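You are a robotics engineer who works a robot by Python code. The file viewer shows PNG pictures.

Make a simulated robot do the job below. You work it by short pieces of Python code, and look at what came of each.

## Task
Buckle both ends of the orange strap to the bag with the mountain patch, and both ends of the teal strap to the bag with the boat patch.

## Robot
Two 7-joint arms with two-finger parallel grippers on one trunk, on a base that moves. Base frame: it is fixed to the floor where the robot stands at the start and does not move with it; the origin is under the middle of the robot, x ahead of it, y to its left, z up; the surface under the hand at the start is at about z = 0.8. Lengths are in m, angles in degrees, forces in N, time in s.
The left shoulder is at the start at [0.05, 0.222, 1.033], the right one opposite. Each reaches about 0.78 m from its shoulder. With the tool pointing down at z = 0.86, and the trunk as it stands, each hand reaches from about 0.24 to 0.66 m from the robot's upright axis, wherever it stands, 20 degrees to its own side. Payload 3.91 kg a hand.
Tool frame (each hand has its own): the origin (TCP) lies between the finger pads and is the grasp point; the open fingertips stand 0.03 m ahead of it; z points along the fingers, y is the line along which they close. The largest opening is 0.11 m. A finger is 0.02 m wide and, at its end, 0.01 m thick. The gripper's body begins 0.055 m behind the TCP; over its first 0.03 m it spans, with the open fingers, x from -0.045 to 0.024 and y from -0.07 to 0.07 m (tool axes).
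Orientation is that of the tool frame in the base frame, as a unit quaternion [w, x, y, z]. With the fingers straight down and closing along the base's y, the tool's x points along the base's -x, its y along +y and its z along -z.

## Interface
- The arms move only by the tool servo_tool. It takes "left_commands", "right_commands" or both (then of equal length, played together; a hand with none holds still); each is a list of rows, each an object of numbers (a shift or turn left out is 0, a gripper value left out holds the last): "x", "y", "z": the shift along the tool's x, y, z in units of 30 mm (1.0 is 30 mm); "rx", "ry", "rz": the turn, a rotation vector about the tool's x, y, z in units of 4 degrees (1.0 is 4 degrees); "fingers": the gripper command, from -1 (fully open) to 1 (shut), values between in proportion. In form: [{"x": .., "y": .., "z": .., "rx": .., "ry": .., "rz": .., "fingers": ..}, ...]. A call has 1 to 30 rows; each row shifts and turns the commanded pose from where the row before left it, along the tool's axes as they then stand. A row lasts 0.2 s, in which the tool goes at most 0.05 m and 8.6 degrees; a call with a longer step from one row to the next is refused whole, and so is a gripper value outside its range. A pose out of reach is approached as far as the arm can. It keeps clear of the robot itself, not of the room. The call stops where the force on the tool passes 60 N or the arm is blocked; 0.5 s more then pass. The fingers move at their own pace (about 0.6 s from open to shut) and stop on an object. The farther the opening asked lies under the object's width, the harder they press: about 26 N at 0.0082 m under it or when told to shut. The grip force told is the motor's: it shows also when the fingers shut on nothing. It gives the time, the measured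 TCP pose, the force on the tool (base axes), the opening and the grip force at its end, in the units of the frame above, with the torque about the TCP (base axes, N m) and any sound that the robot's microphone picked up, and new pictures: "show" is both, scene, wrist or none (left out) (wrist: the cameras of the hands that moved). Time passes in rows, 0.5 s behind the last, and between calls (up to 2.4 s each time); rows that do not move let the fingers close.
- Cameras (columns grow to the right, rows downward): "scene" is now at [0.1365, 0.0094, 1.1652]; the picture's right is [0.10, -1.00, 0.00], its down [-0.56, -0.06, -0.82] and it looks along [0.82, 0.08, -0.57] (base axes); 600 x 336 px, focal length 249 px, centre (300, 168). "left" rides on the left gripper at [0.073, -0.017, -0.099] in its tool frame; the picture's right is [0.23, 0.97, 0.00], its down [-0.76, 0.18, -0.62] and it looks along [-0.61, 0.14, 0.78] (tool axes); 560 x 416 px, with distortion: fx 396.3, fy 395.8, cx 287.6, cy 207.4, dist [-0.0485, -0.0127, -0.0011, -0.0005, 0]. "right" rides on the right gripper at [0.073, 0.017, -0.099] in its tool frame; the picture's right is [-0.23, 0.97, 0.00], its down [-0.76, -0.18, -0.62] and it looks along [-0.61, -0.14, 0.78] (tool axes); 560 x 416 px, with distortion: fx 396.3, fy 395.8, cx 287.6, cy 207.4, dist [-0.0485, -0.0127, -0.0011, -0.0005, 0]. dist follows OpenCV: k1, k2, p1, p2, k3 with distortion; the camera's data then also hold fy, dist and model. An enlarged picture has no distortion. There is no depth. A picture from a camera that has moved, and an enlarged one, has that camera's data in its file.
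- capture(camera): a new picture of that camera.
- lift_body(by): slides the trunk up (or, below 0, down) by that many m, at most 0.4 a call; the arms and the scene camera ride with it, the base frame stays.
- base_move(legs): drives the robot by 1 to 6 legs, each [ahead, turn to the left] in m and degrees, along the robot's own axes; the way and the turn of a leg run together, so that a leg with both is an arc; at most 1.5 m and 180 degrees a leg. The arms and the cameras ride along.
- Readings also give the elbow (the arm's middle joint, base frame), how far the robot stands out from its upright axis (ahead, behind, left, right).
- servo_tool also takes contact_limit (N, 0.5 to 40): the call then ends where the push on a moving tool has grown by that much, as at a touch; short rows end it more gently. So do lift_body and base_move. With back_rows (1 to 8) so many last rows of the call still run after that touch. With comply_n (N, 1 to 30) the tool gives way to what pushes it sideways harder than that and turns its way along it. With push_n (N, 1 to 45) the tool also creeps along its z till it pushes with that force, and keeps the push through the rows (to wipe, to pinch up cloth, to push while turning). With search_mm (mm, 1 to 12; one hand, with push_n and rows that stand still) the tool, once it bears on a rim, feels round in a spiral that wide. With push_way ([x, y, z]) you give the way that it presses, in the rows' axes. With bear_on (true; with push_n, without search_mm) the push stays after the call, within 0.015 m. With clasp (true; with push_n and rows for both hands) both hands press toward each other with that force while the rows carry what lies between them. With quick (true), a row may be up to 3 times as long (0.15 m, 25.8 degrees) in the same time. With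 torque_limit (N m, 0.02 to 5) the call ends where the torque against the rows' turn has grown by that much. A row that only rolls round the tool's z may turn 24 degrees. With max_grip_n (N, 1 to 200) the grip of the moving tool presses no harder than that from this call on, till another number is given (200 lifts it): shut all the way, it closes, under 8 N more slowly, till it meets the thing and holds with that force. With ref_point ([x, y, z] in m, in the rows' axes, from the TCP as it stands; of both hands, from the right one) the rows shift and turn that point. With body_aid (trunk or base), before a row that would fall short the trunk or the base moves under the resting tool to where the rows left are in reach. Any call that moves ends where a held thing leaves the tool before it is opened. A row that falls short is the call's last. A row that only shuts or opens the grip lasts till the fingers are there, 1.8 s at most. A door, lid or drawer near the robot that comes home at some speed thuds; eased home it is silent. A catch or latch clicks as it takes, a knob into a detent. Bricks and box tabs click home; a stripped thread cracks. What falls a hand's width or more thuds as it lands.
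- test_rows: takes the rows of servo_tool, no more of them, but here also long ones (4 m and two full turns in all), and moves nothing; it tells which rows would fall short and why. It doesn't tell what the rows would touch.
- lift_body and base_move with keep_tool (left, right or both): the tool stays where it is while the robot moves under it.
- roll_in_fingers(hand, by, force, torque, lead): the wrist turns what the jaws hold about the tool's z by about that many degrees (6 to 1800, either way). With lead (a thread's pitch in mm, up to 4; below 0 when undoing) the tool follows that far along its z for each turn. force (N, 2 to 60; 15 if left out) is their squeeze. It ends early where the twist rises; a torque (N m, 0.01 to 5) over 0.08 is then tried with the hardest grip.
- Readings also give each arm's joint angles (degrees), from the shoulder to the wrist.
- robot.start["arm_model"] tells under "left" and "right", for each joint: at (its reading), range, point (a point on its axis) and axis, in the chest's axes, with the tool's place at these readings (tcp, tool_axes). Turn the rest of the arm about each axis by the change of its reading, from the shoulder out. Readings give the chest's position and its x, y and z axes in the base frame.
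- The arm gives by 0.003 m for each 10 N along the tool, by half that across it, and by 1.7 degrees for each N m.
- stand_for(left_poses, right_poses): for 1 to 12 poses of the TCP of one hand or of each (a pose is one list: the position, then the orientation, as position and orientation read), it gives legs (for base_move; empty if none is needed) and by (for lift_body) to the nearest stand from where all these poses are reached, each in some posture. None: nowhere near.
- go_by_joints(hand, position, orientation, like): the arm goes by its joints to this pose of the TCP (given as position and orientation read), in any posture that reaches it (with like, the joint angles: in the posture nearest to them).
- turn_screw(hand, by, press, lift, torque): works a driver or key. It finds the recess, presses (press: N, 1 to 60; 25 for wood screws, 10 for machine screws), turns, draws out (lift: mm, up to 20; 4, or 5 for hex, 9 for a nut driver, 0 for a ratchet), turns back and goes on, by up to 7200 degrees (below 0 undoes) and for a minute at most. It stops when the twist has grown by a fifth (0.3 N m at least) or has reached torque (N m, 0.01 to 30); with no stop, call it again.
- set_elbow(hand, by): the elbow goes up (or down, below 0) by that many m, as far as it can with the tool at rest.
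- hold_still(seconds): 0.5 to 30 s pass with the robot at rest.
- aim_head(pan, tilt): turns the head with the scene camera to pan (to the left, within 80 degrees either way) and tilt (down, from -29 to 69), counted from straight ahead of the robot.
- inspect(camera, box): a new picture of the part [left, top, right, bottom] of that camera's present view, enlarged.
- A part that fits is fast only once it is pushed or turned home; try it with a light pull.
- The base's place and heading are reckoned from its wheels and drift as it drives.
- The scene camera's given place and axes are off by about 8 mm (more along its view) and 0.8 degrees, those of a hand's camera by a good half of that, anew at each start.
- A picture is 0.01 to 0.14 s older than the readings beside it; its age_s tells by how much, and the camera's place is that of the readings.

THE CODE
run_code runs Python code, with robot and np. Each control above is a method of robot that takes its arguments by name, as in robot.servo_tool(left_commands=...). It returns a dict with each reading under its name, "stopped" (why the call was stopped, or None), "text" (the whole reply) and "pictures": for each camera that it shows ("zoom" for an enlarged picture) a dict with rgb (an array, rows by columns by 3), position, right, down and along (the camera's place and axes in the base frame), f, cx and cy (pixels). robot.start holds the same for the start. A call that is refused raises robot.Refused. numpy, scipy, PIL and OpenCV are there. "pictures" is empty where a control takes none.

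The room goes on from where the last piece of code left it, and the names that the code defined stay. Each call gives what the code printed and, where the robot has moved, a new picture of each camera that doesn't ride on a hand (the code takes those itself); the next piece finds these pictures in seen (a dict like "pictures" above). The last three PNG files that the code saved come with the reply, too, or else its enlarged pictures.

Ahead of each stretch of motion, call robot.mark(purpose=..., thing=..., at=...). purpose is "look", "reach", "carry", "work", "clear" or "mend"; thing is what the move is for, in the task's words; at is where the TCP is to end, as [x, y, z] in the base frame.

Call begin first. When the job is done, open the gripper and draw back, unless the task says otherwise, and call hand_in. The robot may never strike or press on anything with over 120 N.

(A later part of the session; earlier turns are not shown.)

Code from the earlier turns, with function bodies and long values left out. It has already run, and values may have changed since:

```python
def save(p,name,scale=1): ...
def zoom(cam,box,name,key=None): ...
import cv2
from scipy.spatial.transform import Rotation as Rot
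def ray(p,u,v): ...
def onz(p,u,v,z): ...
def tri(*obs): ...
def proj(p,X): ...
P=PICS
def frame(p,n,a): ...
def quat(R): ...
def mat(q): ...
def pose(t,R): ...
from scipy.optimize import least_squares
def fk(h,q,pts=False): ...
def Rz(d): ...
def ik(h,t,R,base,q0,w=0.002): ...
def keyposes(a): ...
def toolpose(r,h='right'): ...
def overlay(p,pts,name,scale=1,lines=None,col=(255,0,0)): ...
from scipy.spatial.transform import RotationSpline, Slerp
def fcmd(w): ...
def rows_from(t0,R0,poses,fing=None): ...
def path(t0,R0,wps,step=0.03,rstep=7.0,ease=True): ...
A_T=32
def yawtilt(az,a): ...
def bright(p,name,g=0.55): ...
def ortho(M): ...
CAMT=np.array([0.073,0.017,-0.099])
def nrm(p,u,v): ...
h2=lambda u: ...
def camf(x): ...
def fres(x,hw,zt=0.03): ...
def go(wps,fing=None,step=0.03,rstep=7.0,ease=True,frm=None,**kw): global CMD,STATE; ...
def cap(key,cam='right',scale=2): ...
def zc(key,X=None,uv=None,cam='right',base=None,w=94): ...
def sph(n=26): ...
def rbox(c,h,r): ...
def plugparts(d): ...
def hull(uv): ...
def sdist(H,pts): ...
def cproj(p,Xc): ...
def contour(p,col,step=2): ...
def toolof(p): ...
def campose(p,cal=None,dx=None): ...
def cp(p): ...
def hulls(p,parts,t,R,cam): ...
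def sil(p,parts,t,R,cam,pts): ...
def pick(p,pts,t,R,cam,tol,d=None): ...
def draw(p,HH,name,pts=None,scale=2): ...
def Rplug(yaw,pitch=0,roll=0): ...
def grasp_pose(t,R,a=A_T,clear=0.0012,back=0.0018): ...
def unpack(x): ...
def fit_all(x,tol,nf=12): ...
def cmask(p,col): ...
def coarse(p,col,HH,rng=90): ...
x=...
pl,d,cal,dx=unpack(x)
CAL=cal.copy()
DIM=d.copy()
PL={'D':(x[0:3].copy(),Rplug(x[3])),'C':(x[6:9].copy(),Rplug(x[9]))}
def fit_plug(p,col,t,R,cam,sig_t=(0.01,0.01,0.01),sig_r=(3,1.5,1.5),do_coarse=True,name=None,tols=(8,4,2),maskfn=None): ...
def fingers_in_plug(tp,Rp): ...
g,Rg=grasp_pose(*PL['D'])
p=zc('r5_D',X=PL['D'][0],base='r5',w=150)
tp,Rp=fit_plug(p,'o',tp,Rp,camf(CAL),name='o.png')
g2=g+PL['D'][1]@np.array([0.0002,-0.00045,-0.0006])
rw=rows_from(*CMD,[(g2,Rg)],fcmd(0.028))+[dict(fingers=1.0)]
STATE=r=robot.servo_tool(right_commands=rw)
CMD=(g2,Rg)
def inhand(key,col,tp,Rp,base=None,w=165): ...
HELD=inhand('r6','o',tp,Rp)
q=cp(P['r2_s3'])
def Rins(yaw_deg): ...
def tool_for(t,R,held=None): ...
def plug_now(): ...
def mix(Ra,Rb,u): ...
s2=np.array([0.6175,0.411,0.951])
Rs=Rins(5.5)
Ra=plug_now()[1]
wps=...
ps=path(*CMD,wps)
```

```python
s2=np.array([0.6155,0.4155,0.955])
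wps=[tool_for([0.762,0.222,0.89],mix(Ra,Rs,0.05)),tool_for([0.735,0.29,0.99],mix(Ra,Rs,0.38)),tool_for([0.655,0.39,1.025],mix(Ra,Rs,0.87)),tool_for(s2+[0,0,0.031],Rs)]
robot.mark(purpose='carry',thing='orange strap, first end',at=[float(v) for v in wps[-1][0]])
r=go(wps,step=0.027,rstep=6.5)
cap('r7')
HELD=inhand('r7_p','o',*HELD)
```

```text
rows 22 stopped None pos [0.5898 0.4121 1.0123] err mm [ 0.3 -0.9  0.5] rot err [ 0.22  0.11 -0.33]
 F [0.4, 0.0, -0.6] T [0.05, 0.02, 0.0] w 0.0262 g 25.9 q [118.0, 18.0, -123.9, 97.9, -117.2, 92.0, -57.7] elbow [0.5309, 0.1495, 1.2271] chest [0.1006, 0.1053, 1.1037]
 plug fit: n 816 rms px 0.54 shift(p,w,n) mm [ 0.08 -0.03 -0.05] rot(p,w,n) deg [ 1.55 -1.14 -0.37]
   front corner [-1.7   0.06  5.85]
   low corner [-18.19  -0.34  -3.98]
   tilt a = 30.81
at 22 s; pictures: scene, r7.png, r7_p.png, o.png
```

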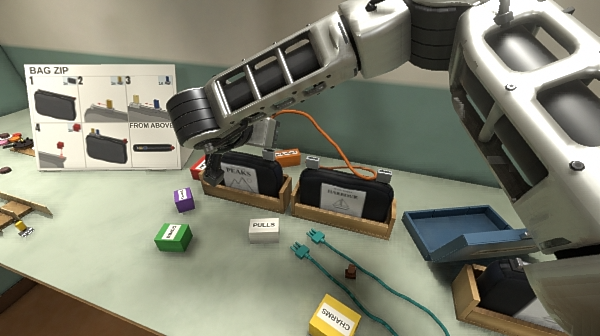

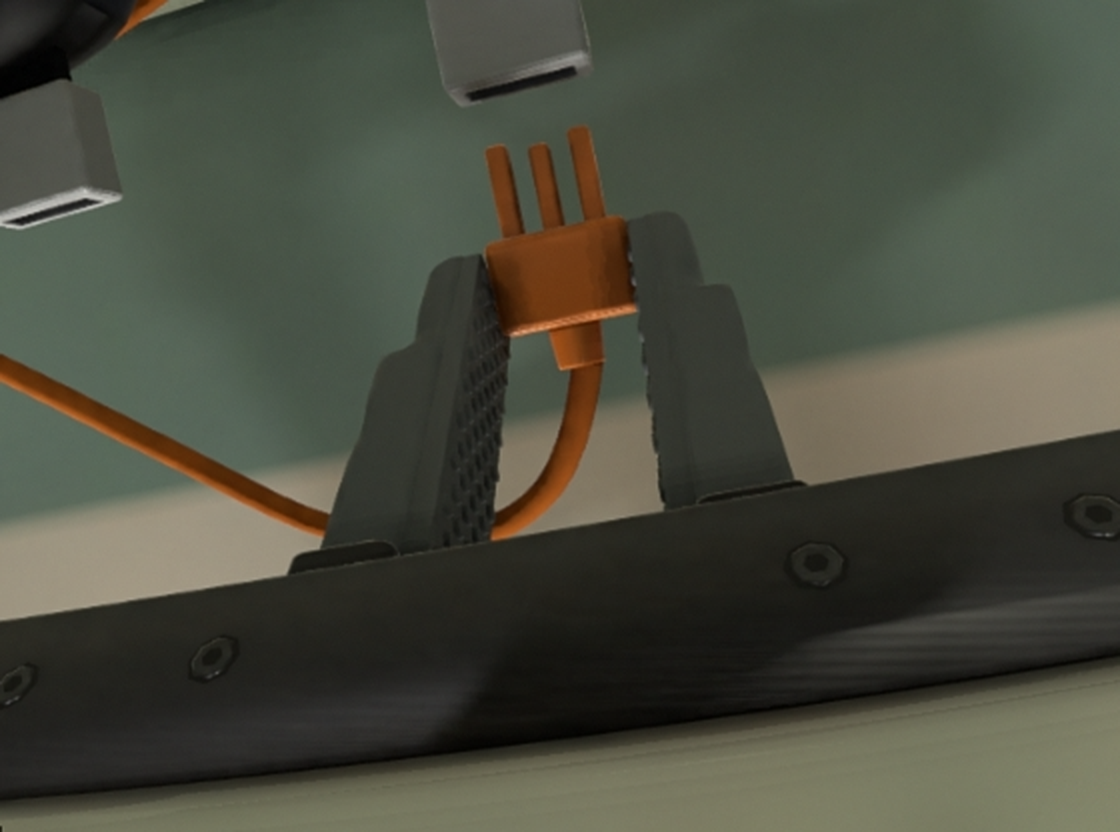

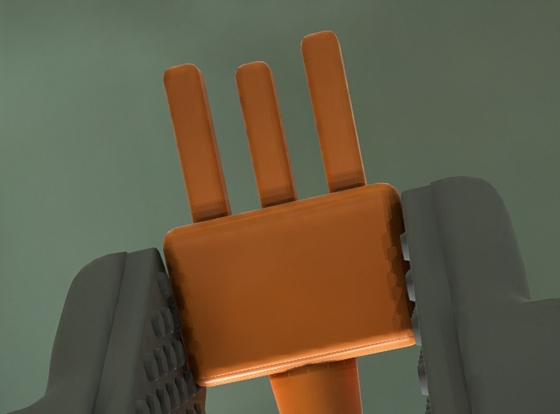

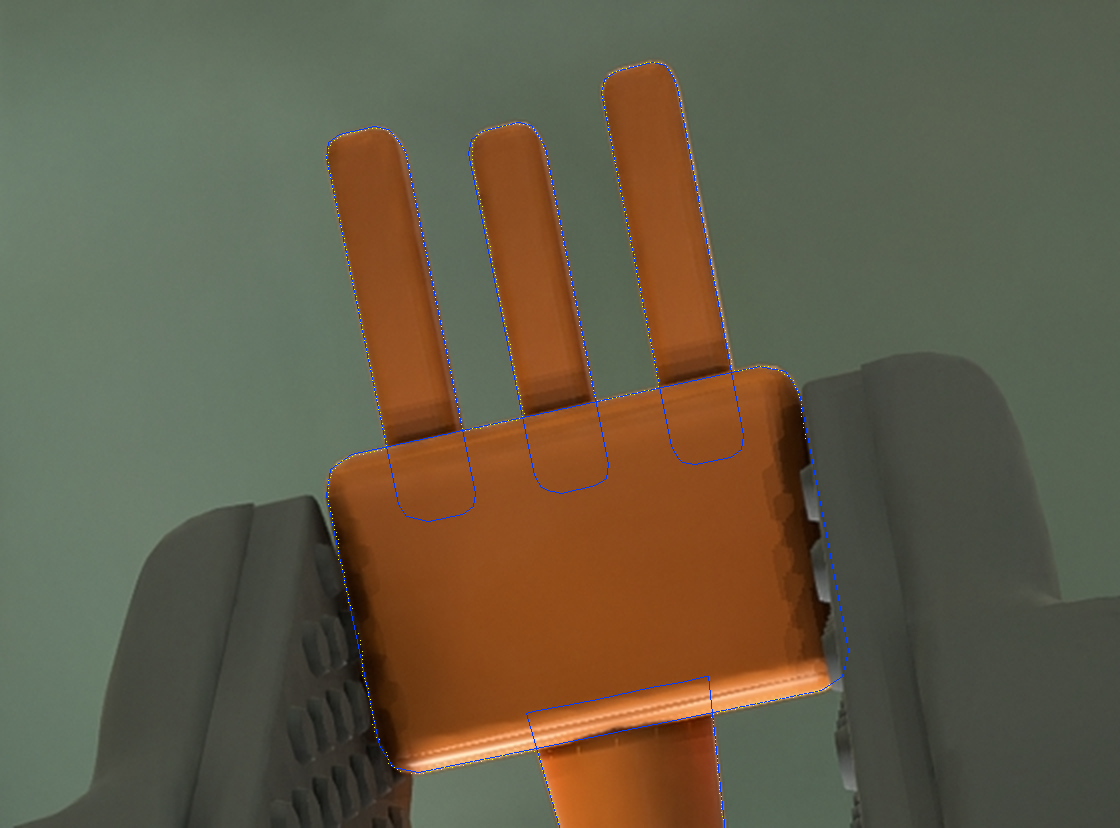

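```python
zc('r7_s2',uv=(256,40),w=115);zc('r7_s3',uv=(35,80),w=110);zc('S7',uv=(270,140),cam='scene',w=100)
```

```text
at 25 s; pictures: r7_s2.png, r7_s3.png, S7.png
```

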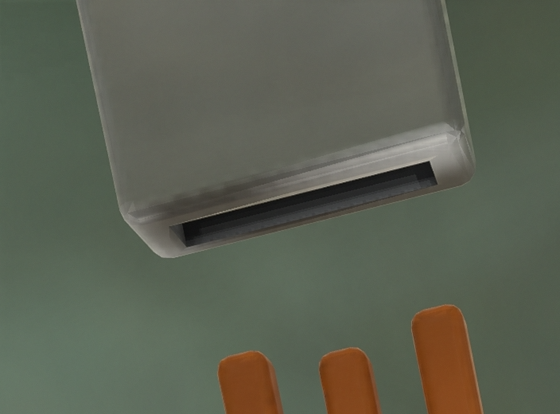

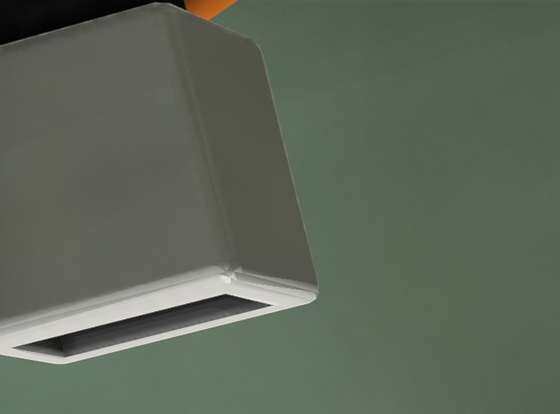

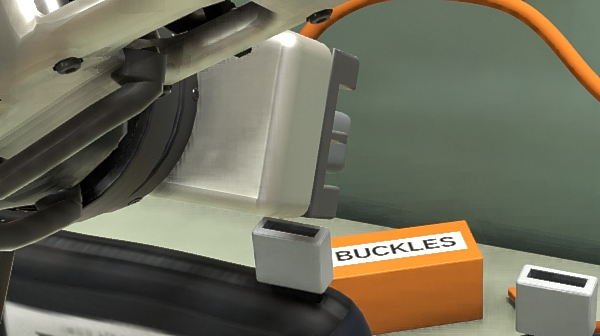

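```python
from scipy.ndimage import map_coordinates, gaussian_filter
SD=np.array([26.7,11.6,23,1.4,20.8,5.7])/1000  # W,T,H,r,slot w,slot t
def sock_geo(sd):
    W,T,H,rr,sw,st=sd
    return rbox([H/2,0,0],[H/2,W/2,T/2],rr),np.array([[0,sw/2,st/2],[0,-sw/2,st/2],[0,-sw/2,-st/2],[0,sw/2,-st/2]])
def sock_h(p,sd,t,R,cam):
    o,Rc=cam;b,s_=sock_geo(sd)
    return [hull(cproj(p,((V@R.T+t)-o)@Rc)) for V in (b,s_)]
def edge_pts(p,H,rng,sp=5,dark_inside=False,thr=2.0,ignore=None):
    a=np.asarray(p['rgb']).astype(float);a=np.stack([gaussian_filter(a[...,c],0.8) for c in range(3)],-1)
    out=[];cen=H.mean(0);Hh,Ww=a.shape[:2];ks=np.arange(-rng,rng+0.01,0.5)
    for A,B in zip(H,np.roll(H,-1,0)):
        L=np.linalg.norm(B-A)
        if L<6: continue
        e=(B-A)/L;nv=np.array([e[1],-e[0]]);nv*=np.sign(nv@((A+B)/2-cen))
        for s_ in np.arange(min(4,L/2),L-3.9 if L>8 else L/2+.1,sp):
            c=A+e*s_;Q=c+ks[:,None]*nv
            if Q[:,0].min()<2 or Q[:,1].min()<2 or Q[:,0].max()>Ww-3 or Q[:,1].max()>Hh-3: continue
            pr=np.mean([np.stack([map_coordinates(a[...,ch],[(Q+e*k)[:,1],(Q+e*k)[:,0]],order=1) for ch in range(3)],-1) for k in(-1.5,0,1.5)],0)
            if ignore is not None and ignore[np.round(Q[:,1]).astype(int),np.round(Q[:,0]).astype(int)].any(): continue
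            gq=np.gradient(pr,0.5,axis=0)
            gm=gq.mean(1) if dark_inside else np.linalg.norm(gq,axis=1)/1.7
            i=int(gm.argmax())
            if gm[i]<thr or i in(0,len(ks)-1): continue
            lo,hi=max(i-3,0),min(i+4,len(ks));wv=np.clip(gm[lo:hi]-0.5*gm[i],0,None)
            out.append(c+nv*(wv@ks[lo:hi])/wv.sum())
    return np.array(out).reshape(-1,2)
rob=lambda s,k=1.0:np.sign(s)*np.sqrt(np.log1p((s/k)**2))*k
SV=[('r1_s2.png',0,[(317,148),(417,191),(404,210),(305,168)]),('r2_s3',1,[(196,240),(359,203),(367,245),(206,282)]),('r7_s2',0,[(168,227),(430,160),(438,184),(187,247)]),('r7_s3',1,[(12,347),(229,293),(275,304),(65,357)])]
vid=[0,1,2,2]
y=np.r_[s2,0,0,0,[0.6235,0.315,0.955],0,0,0,SD,np.zeros(18)]
def sunp(y): return [(y[0:3],Rins(5.5)@Rot.from_rotvec(y[3:6]).as_matrix()),(y[6:9],Rins(5.5)@Rot.from_rotvec(y[9:12]).as_matrix())],y[12:18],y[18:].reshape(3,6)
def prior(y):
    so,sd,dx=sunp(y);return np.r_[(dx[:,:3]/0.0004).ravel(),(dx[:,3:]/np.radians(0.06)).ravel(),(sd-SD)/0.003,y[[3,4,5,9,10,11]]/np.radians(2),(y[2]-y[8])/0.001]
def f0(y):
    so,sd,dx=sunp(y);o=[]
    for (k,j,c),v in zip(SV,vid):
        o_,Rc=campose(P[k],CAL,dx[v]);o.append((cproj(P[k],((sock_geo(sd)[1]@so[j][1].T+so[j][0])-o_)@Rc)-np.array(c)).ravel())
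    return np.r_[np.concatenate(o),prior(y)]
xs=np.r_[[.001]*3,[.02]*3,[.001]*3,[.02]*3,[.001]*24]
y=least_squares(f0,y,x_scale=xs).x;print(y[:3],y[6:9],y[12:18]*1000,np.round(f0(y)[:32],1))
for rng,rng2 in [(12,3),(5,2.5),(3,2)]:
    so,sd,dx=sunp(y);E=[]
    for (k,j,c),v in zip(SV,vid):
        Hs=sock_h(P[k],sd,*so[j],campose(P[k],CAL,dx[v]));E.append([edge_pts(P[k],Hs[0],rng),edge_pts(P[k],Hs[1],rng2,sp=3,dark_inside=True)])
    def f1(y):
        so,sd,dx=sunp(y);o=[]
        for (k,j,c),v,e in zip(SV,vid,E):
            Hs=sock_h(P[k],sd,*so[j],campose(P[k],CAL,dx[v]));o+=[rob(sdist(Hs[0],e[0]))*0.5,rob(sdist(Hs[1],e[1]))*0.6]
        return np.r_[np.concatenate(o),prior(y)]
    s=least_squares(f1,y,x_scale=xs,max_nfev=15);y=s.x
so,sd,dx=sunp(y);print(s.cost,len(s.fun));print(y[:3],np.degrees(y[3:6]),y[6:9],np.degrees(y[9:12]),sd*1000);print(np.c_[dx[:,:3]*1000,np.degrees(dx[:,3:])])
for (k,j,c),v,e in list(zip(SV,vid,E))[1:]: draw(P[k],sock_h(P[k],sd,*so[j],campose(P[k],CAL,dx[v])),'o_'+k+'.png',np.vstack(e))
```

```text
[0.6127 0.4146 0.9585] [0.6223 0.3156 0.9586] [26.7    11.6    23.      1.4    20.5307  5.5018] [ 0.3  0.3  0.1 -0.3  0.  -0.  -0.3  0.2 -0.2  0.3 -0.1  0.8  0.6  0.1 -0.  -1.2  0.4 -0.2 -0.2  0.4  0.3 -0.3 -0.6  0.1 -0.3  0.5 -0.8 -0.2  0.5
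  0.   0.5 -0.3]
12.329896107683474 1045
[0.6133 0.4146 0.9582] [-0.2315  0.9009  0.0229] [0.6222 0.3153 0.9586] [-0.0753  1.2562 -0.0096] [26.8886 11.5946 22.9103  1.3384 20.534   5.5941]
[[ 0.1716  0.211   0.2711  0.0218 -0.0286  0.0146]
 [ 0.2306  0.0993 -0.1334 -0.0038 -0.0126  0.003 ]
 [-0.4019 -0.3101 -0.1377  0.0028  0.0067 -0.0173]]
at 25 s; pictures: o_r2_s3.png, o_r7_s2.png, o_r7_s3.png
```

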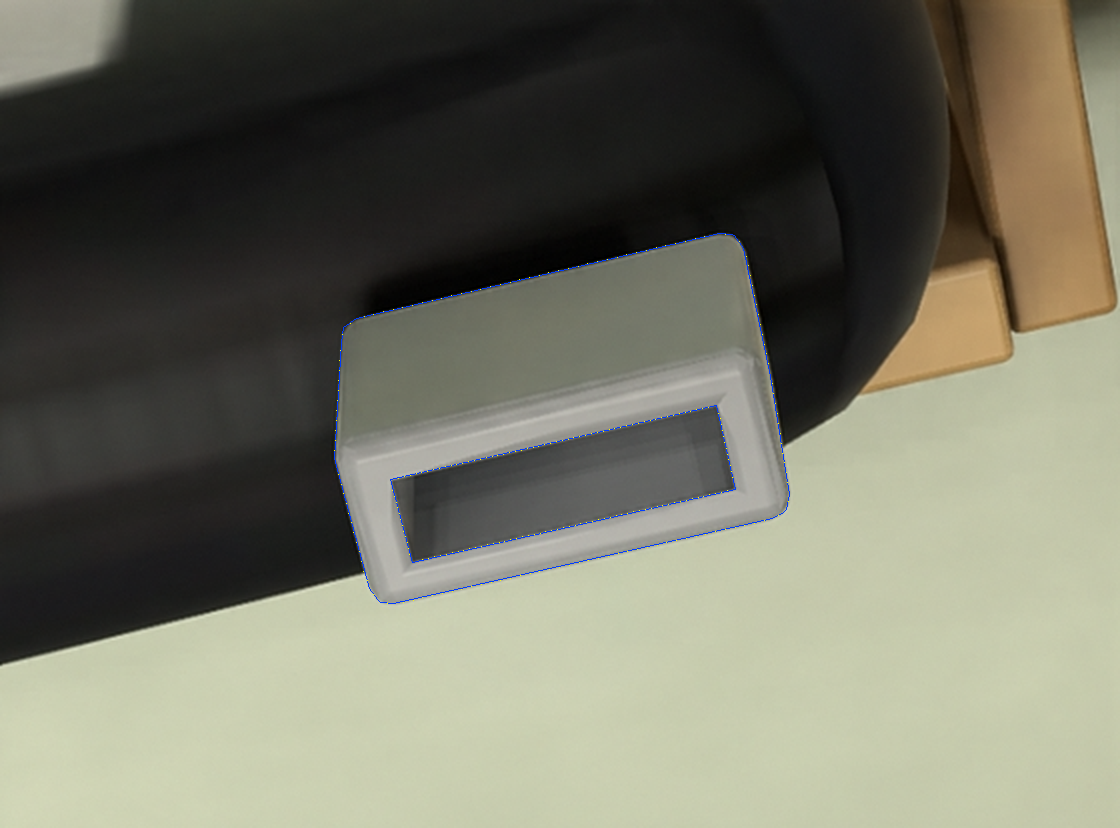

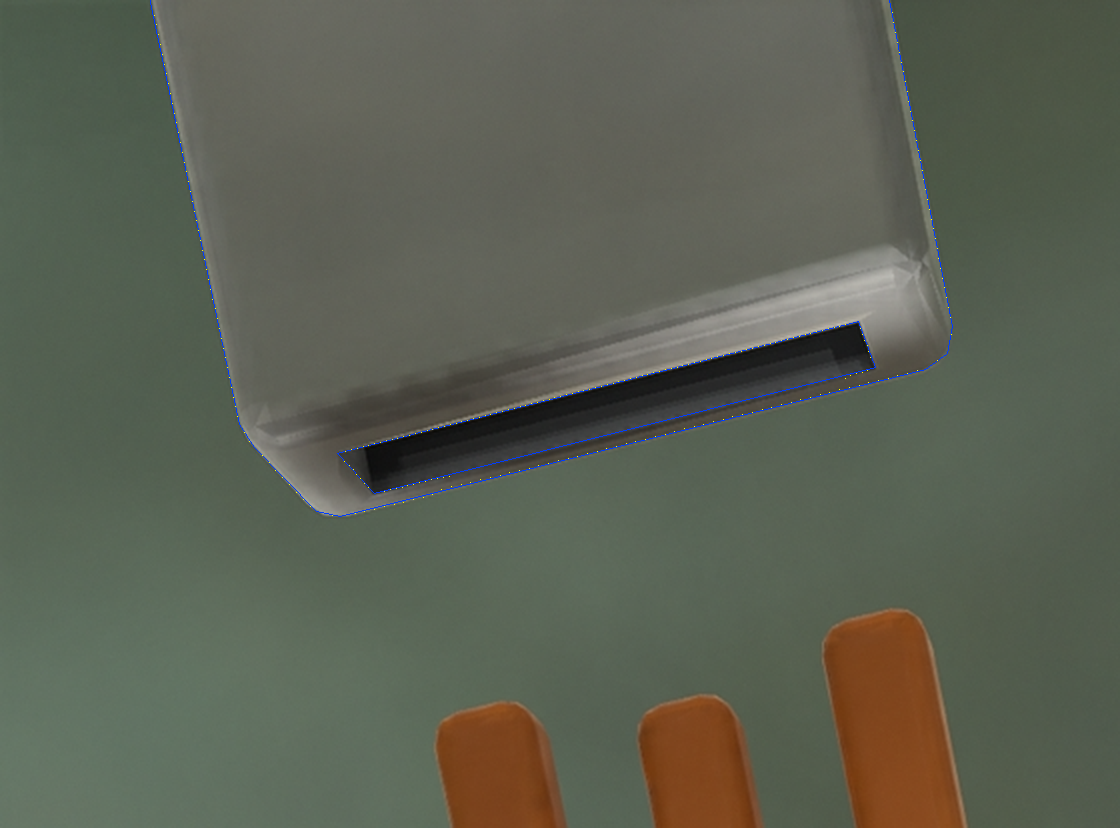

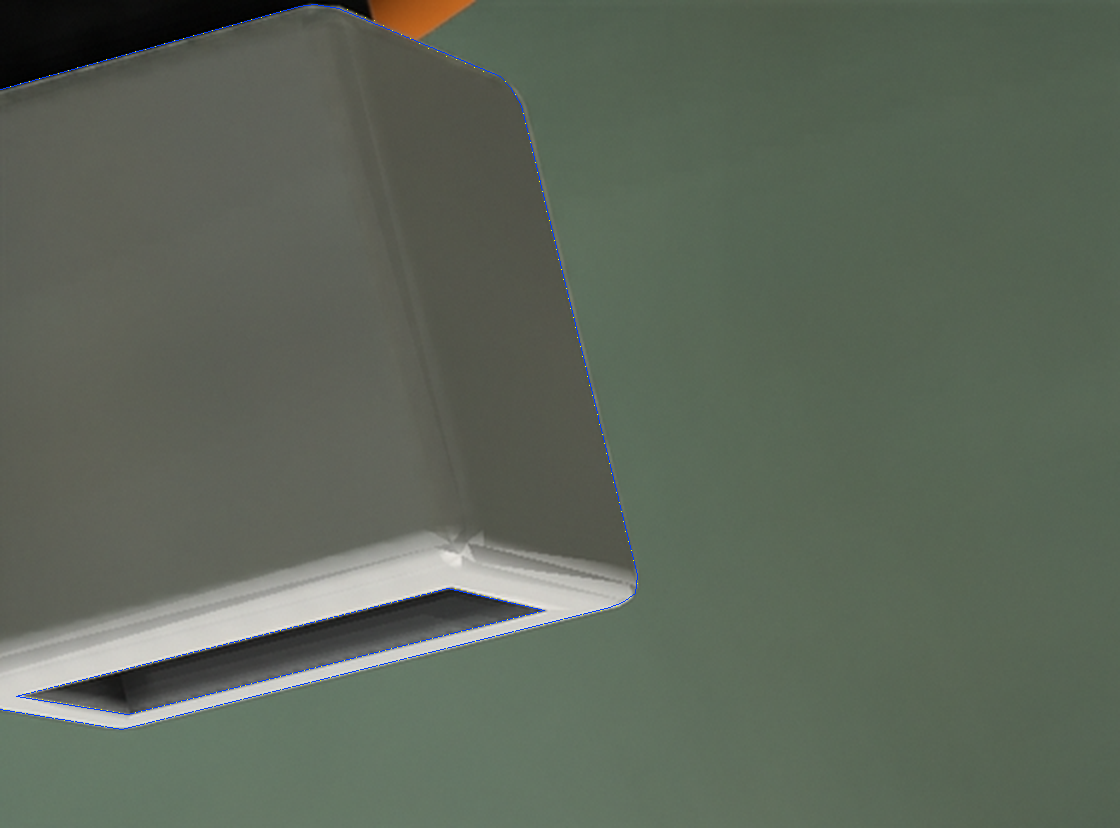

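```python
SD=sd.copy();SO={'s2':so[0],'s3':so[1]}
def fit_sock(p,t,R,cam,sig_t=0.005,sig_r=0.7,rngs=((14,3),(6,2.5),(3,2)),col=None,name=None):
    ign=cv2.dilate(cmask(p,col).astype(np.uint8),np.ones((7,7))).astype(bool) if col=='o' else None
    if col is not None and not isinstance(col,str): ign=col
    ps=lambda x:(t+R@x[:3],R@Rot.from_rotvec(x[3:]).as_matrix());x=np.zeros(6)
    for i,(a,b) in enumerate(rngs):
        Hs=sock_h(p,SD,*ps(x),cam);e=[edge_pts(p,Hs[0],a,ignore=ign),edge_pts(p,Hs[1],b,sp=3,dark_inside=True,ignore=ign)]
        def f(x):
            Hs=sock_h(p,SD,*ps(x),cam);k=3.0 if i==0 else 1.0
            return np.r_[rob(sdist(Hs[0],e[0]),k)*0.5,(rob(sdist(Hs[1],e[1]))*0.6 if i>0 and len(e[1]) else []),x[:3]/sig_t,x[3:]/np.radians(sig_r)]
        x=least_squares(f,x,x_scale=[.001]*3+[.02]*3,max_nfev=20).x
    Hs=sock_h(p,SD,*ps(x),cam)
    print(' sock fit n',len(e[0]),len(e[1]),'median px',np.round(np.median(abs(sdist(Hs[0],e[0]))),2),'shift mm',np.round(x[:3]*1000,2),'rot',np.round(np.degrees(x[3:]),2))
    if name: draw(p,Hs,name,np.vstack(e))
    return ps(x)
def rel(sock,held):
    ts,Rs_=sock;tp,Rp=held
    tip=Rs_.T@(tp+Rp[:,0]*DIM[7]-ts);rv=np.degrees(Rot.from_matrix(Rs_.T@Rp).as_rotvec())
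    print(' tip in socket axes (depth in, w, n) mm',np.round(tip*1000,2),'rot (p,w,n)',np.round(rv,2));return tip,rv
tp6,Rp6=tp,Rp
def held_fit(p,col,held,a0=A_T,sw=0.7):
    # sides are clamped flat: prior on roll/yaw from the fingers, on pitch from the grasp
    a=np.radians(a0);pv=np.array([np.cos(a),0,np.sin(a)]);nv=np.array([np.sin(a),0,-np.cos(a)]);Rp=np.c_[pv,np.cross(nv,pv),nv]
    return fit_plug(p,col,held[0],Rp,camf(CAL),sig_r=(2,0.15,sw),name='o.png')
H6=held_fit(P['r6'],'o',HELD,sw=0.2);H7=held_fit(P['r7_p'],'o',HELD,sw=0.3);print(H6[0],H7[0]);HELD=H7
t7,R7=toolof(P['r7_s2']);t7=t7+dx[2,:3];R7=Rot.from_rotvec(dx[2,3:]).as_matrix()@R7
ST=(R7.T@(SO['s2'][0]-t7),R7.T@SO['s2'][1]);rel(ST,HELD)
def aim(sock_t,depth,off=(0,0)):
    """commanded tool pose that puts the prong tips 'depth' into the slot; sock_t is in the present tool frame"""
    ts=CMD[0]+CMD[1]@sock_t[0];Rs_=CMD[1]@sock_t[1]
    return tool_for(ts+Rs_@np.array([depth-DIM[7],off[0],off[1]]),Rs_),(ts,Rs_)
tg,SW=aim(ST,-0.002)
r=go([tg],step=0.006)
def look(key,col='o',w=190):
    global ST,HELD
    ST=(CMD[1].T@(SW[0]-CMD[0]),CMD[1].T@SW[1]);c=camf(CAL)
    Xc=((HELD[0]+HELD[1][:,0]*0.012-c[0])@c[1]);uv=np.array([396.3*Xc[0]/Xc[2]+287.6,395.8*Xc[1]/Xc[2]+207.4])
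    p=zc(key,uv=uv,w=w)
    ST=fit_sock(p,*ST,c,col=col,name='os.png');return p
p=look('r8');rel(ST,HELD)
p=zc('r8_p',uv=(278,118),w=165);H8=held_fit(p,'o',HELD,sw=0.3);rel(ST,H8)
```

```text
plug fit: n 797 rms px 0.53 shift(p,w,n) mm [-0.08  0.03  0.05] rot(p,w,n) deg [ 0.04 -0.02  0.06]
 plug fit: n 799 rms px 0.61 shift(p,w,n) mm [-0.05 -0.03  0.21] rot(p,w,n) deg [ 0.32 -0.55 -0.23]
[ 0.008  -0.0001  0.0358] [ 0.0081 -0.0001  0.0357]
 tip in socket axes (depth in, w, n) mm [-9.69 -0.39 -1.83] rot (p,w,n) [ 0.35 -1.44 -0.14]
rows 2 stopped None pos [0.5878 0.4129 1.0028] err mm [ 1.   0.6 -0.6] rot err [0.05 0.05 0.25]
 F [-0.6, 0.4, 0.0] T [0.03, 0.05, 0.02] w 0.0262 g 26.2 q [117.1, 17.1, -124.9, 98.5, -118.7, 92.4, -56.2] elbow [0.5273, 0.1557, 1.2254] chest [0.1006, 0.1054, 1.1037]
 sock fit n 86 73 median px 0.36 shift mm [ 1.67  1.15 -1.52] rot [-0.23 -1.18  0.17]
 tip in socket axes (depth in, w, n) mm [-3.64 -1.15  1.59] rot (p,w,n) [ 0.23  1.18 -0.17]
 plug fit: n 798 rms px 0.6 shift(p,w,n) mm [-0.   -0.   -0.01] rot(p,w,n) deg [ 0.32 -0.49 -0.18]
 tip in socket axes (depth in, w, n) mm [-3.64 -1.14  1.56] rot (p,w,n) [ 0.24  1.24 -0.13]
at 30 s; pictures: scene, os.png, r8_p.png, o.png
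```

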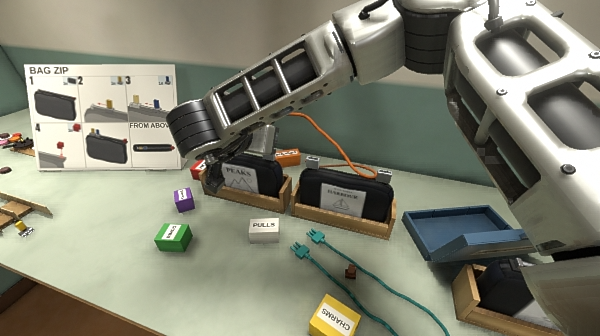

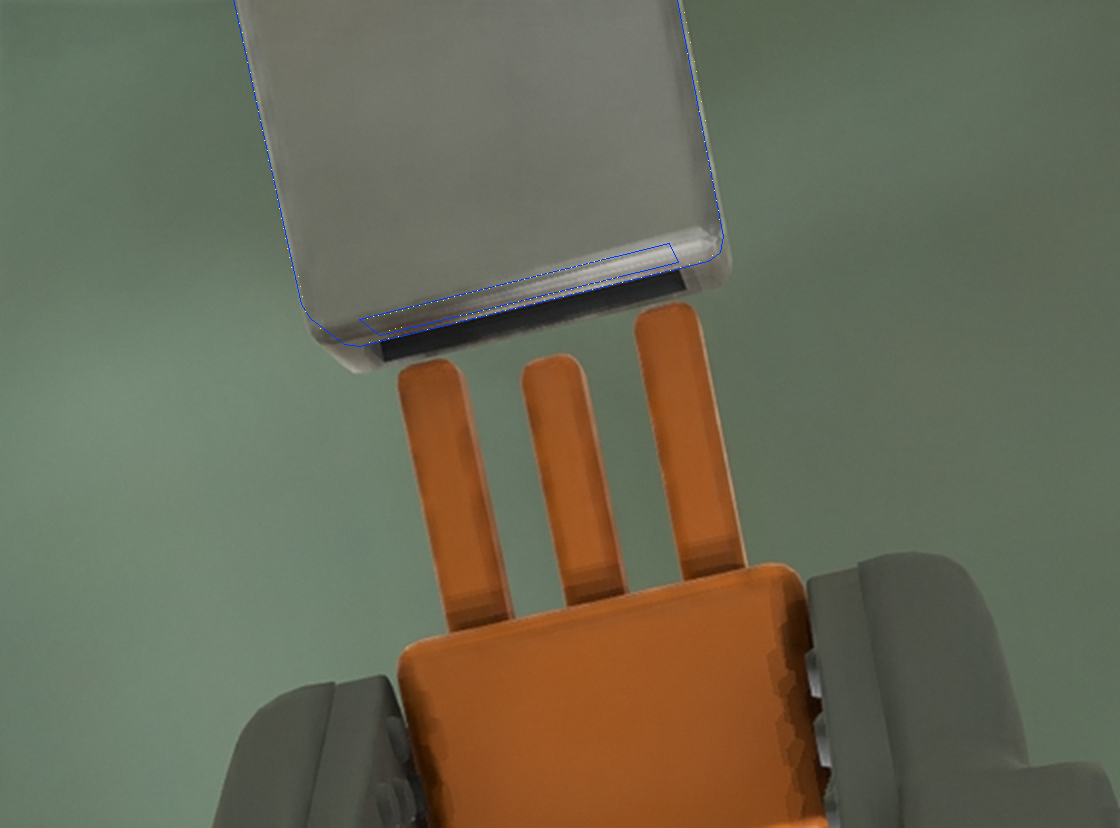

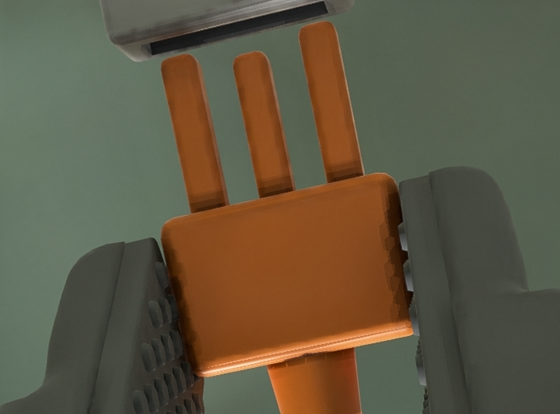

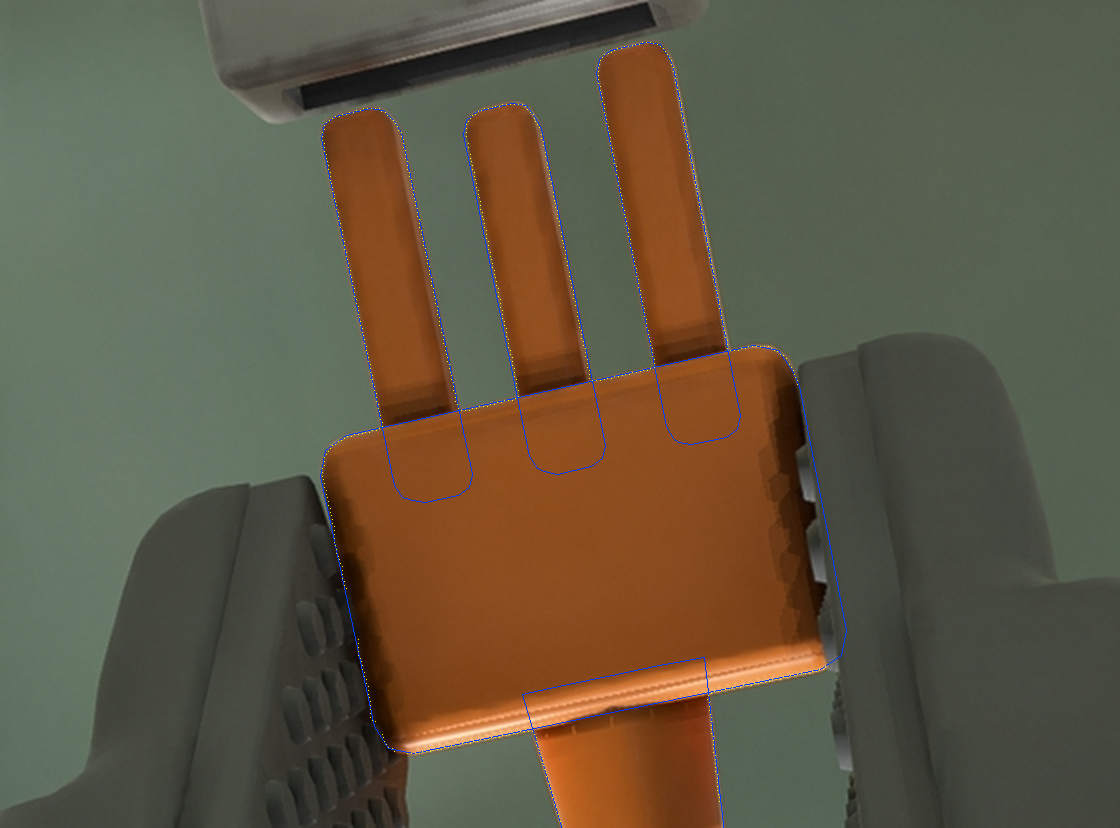

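```python
def sock_coarse(p,Hs,rng=30,ign=None):
    a=np.asarray(p['rgb']).astype(float);a=np.stack([gaussian_filter(a[...,c],1.2) for c in range(3)],-1)
    gy,gx=np.gradient(a,axis=(0,1));Hh,Ww=a.shape[:2]
    if ign is not None: gx[ign]=0;gy[ign]=0
    sc=np.zeros((2*rng+1,2*rng+1));gxp=np.pad(gx,((rng,rng),(rng,rng),(0,0)));gyp=np.pad(gy,((rng,rng),(rng,rng),(0,0)))
    for j,H in enumerate(Hs):
        cen=H.mean(0)
        for A,B in zip(H,np.roll(H,-1,0)):
            L=np.linalg.norm(B-A)
            if L<2: continue
            e=(B-A)/L;nv=np.array([e[1],-e[0]]);nv*=np.sign(nv@((A+B)/2-cen))
            for s_ in np.arange(1,L,3):
                u,v=np.round(A+e*s_).astype(int)
                if not(0<=u<Ww and 0<=v<Hh): continue
                g=gxp[v:v+2*rng+1,u:u+2*rng+1]*nv[0]+gyp[v:v+2*rng+1,u:u+2*rng+1]*nv[1]
                sc+=np.clip(np.linalg.norm(g,axis=2)/1.7,0,3) if j==0 else np.clip(g.mean(2),-4,4)
    v,u=np.unravel_index(sc.argmax(),sc.shape);return np.array([u-rng,v-rng],float)
def fit_sock2(p,t,R,cam,col=None,rng=35,**kw):
    ign=cv2.dilate(cmask(p,col).astype(np.uint8),np.ones((7,7))).astype(bool) if col is not None else None
    sh=sock_coarse(p,sock_h(p,SD,t,R,cam),rng,ign);z=((t-cam[0])@cam[1])[2];print(' coarse',sh)
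    return fit_sock(p,t+cam[1][:,:2]@sh*z/p['f'],R,cam,rngs=((4,3),(3,2.5),(2.5,2)),col=ign,**kw)
def look(key,col='o',w=150,rng=35):
    global ST
    ST=(CMD[1].T@(SW[0]-CMD[0]),CMD[1].T@SW[1]);c=camf(CAL)
    Xc=((ST[0]+ST[1][:,0]*0.003-c[0])@c[1]);uv=np.array([396.3*Xc[0]/Xc[2]+287.6,395.8*Xc[1]/Xc[2]+207.4])
    p=zc(key,uv=uv,w=w)
    ST=fit_sock2(p,*ST,c,col=col,name='os.png',sig_r=0.3,rng=rng);return p
p=look('r8');HELD=H8;rel(ST,HELD)
```

```text
coarse [-9.  4.]
Traceback (most recent call last):
  File "code30", line 29, in <module>
    p=look('r8');HELD=H8;rel(ST,HELD)
  File "code30", line 28, in look
    ST=fit_sock2(p,*ST,c,col=col,name='os.png',sig_r=0.3,rng=rng);return p
  File "code30", line 22, in fit_sock2
    return fit_sock(p,t+cam[1][:,:2]@sh*z/p['f'],R,cam,rngs=((4,3),(3,2.5),(2.5,2)),col=ign,**kw)
  File "code29", line 4, in fit_sock
    ign=cv2.dilate(cmask(p,col).astype(np.uint8),np.ones((7,7))).astype(bool) if col=='o' else None
                                                                                 ^^^^^^^^
ValueError: The truth value of an array with more than one element is ambiguous. Use a.any() or a.all()
at 32 s; pictures: r8.png
```

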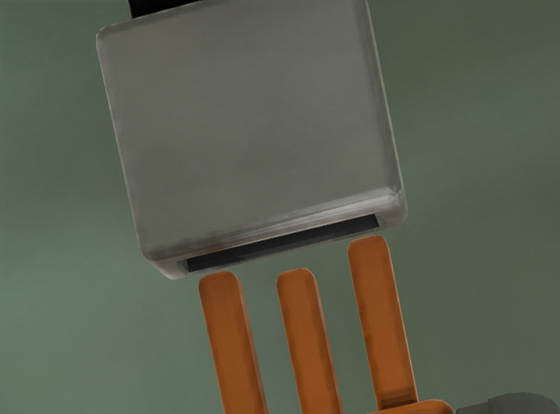

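```python
def fit_sock(p,t,R,cam,sig_t=0.005,sig_r=0.7,rngs=((4,3),(3,2.5),(2.5,2)),col=None,name=None):
    ign=col
    ps=lambda x:(t+R@x[:3],R@Rot.from_rotvec(x[3:]).as_matrix());x=np.zeros(6)
    for i,(a,b) in enumerate(rngs):
        Hs=sock_h(p,SD,*ps(x),cam);e=[edge_pts(p,Hs[0],a,ignore=ign,thr=1.2),edge_pts(p,Hs[1],b,sp=3,dark_inside=True,ignore=ign)]
        def f(x):
            Hs=sock_h(p,SD,*ps(x),cam);k=2.0 if i==0 else 1.0
            return np.r_[rob(sdist(Hs[0],e[0]),k)*0.5,(rob(sdist(Hs[1],e[1]))*0.6 if len(e[1]) else []),x[:3]/sig_t,x[3:]/np.radians(sig_r)]
        x=least_squares(f,x,x_scale=[.001]*3+[.02]*3,max_nfev=20).x
    Hs=sock_h(p,SD,*ps(x),cam)
    print(' sock fit n',len(e[0]),len(e[1]),'median px',np.round(np.median(abs(sdist(Hs[0],e[0]))),2),'shift mm',np.round(x[:3]*1000,2),'rot',np.round(np.degrees(x[3:]),2))
    if name: draw(p,Hs,name,np.vstack(e))
    return ps(x)
p=look('r8');HELD=H8;rel(ST,HELD)
```

```text
coarse [-9.  4.]
 sock fit n 93 120 median px 0.14 shift mm [-0.19 -0.06  0.27] rot [0.04 0.33 0.15]
 tip in socket axes (depth in, w, n) mm [-1.6  -0.89 -0.46] rot (p,w,n) [-0.04 -0.28 -0.1 ]
at 32 s; pictures: r8.png, os.png
```

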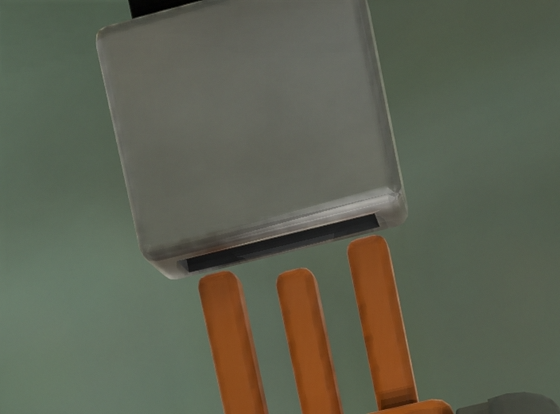

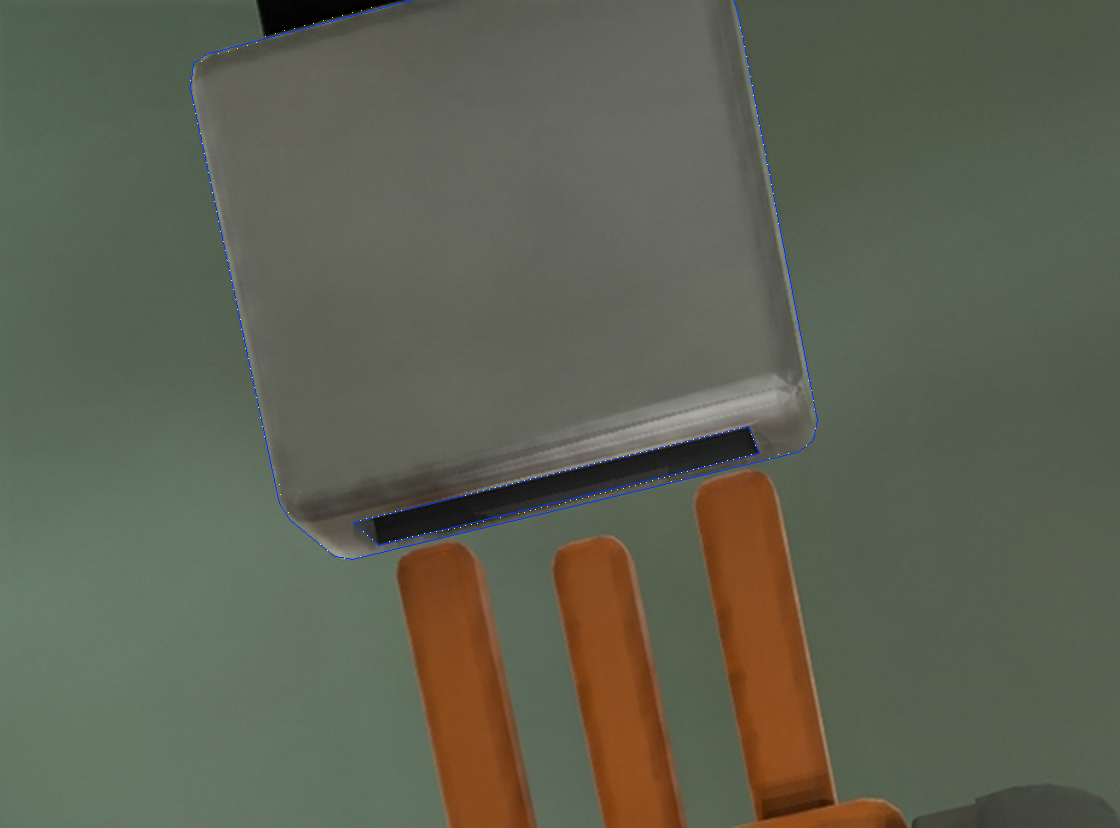

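```python
def run(poses,fing=None,**kw):
    global STATE,CMD
    rw=rows_from(*CMD,poses,fing);STATE=r=robot.servo_tool(right_commands=rw,**kw);t,R=toolpose(r)
    print('stopped',r['stopped'],'pos',t,'err mm',np.round((t-poses[-1][0])*1000,1),'rot err',np.round(np.degrees(Rot.from_matrix(R@poses[-1][1].T).as_rotvec()),2))
    print(' F',r['right_wrist_force'],'T',r['right_torque'],'w',r['right_width'],'g',r['right_grip_force'])
    ex=[l for l in r['text'].split('\n') if not l.startswith(('left_','right_','chest','head','stands','trunk','robot x','time_s','right joints'))]
    if ex: print(' ',ex)
    CMD=poses[-1] if r['stopped'] is None else (t,poses[-1][1])
    return r
seq=[aim(ST,d_)[0] for d_ in (-0.0014,-0.0008,0.0005,0.002,0.004,0.006)];SW=aim(ST,0)[1]
robot.mark(purpose='work',thing='orange strap, first end into the mountain bag socket',at=[float(v) for v in aim(ST,DIM[7])[0][0]])
r=run(seq,contact_limit=5)
p=look('r9',w=170);rel(ST,HELD)
```

```text
stopped None pos [0.5865 0.4119 0.9974] err mm [0.2 0.4 1.8] rot err [ 0.05 -0.08 -0.03]
 F [-0.1, 0.3, 2.5] T [0.06, -0.07, -0.01] w 0.0262 g 26.2
 coarse [ -4. -13.]
 sock fit n 77 29 median px 0.51 shift mm [-0.05 -0.13  0.33] rot [ 0.1  -0.04  0.17]
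 tip in socket axes (depth in, w, n) mm [ 4.49 -0.06 -0.18] rot (p,w,n) [-0.1   0.04 -0.17]
at 34 s; pictures: scene, r9.png, os.png
```

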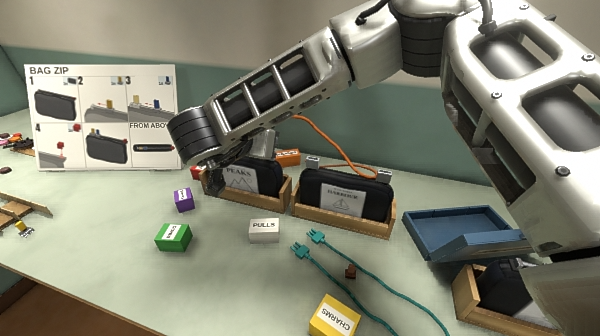

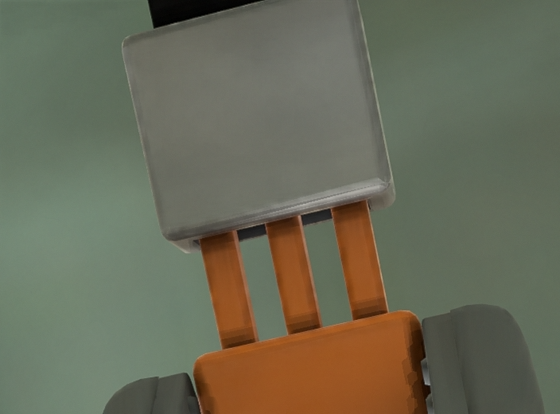

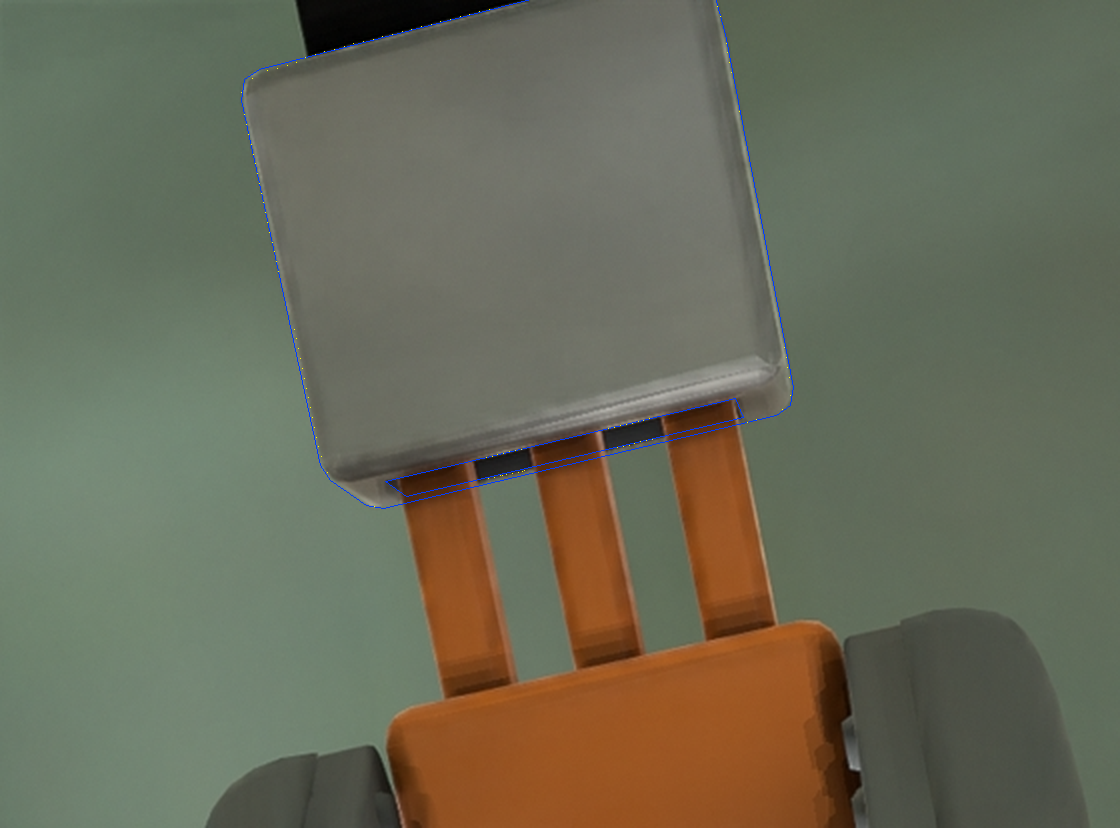

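```python
def along(ds):
    pv=SW[1][:,0];return [(CMD[0]+pv*d_,CMD[1]) for d_ in ds]
r=run(along(np.linspace(0,0.0145,8)[1:]),contact_limit=20)
p=look('r10',w=170,rng=45);H=held_fit(p,'o',HELD,sw=1.0);rel(ST,H)
```

```text
stopped None pos [0.5854 0.4113 0.9882] err mm [-1.3 -0.2  7.1] rot err [ 0.48 -1.18 -0.21]
 F [-0.6, -1.8, 13.6] T [0.03, -0.33, -0.04] w 0.0258 g 26.3
 coarse [ -9. -39.]
 sock fit n 59 0 median px 0.17 shift mm [ 1.76  0.33 -2.19] rot [ 0.01 -0.03  0.17]
 plug fit: n 392 rms px 0.58 shift(p,w,n) mm [-0.02  0.04 -0.09] rot(p,w,n) deg [ 0.06 -0.22 -0.18]
 tip in socket axes (depth in, w, n) mm [14.1  -0.52  2.52] rot (p,w,n) [-0.27  0.3  -0.17]
at 36 s; pictures: scene, r10.png, os.png, o.png
```

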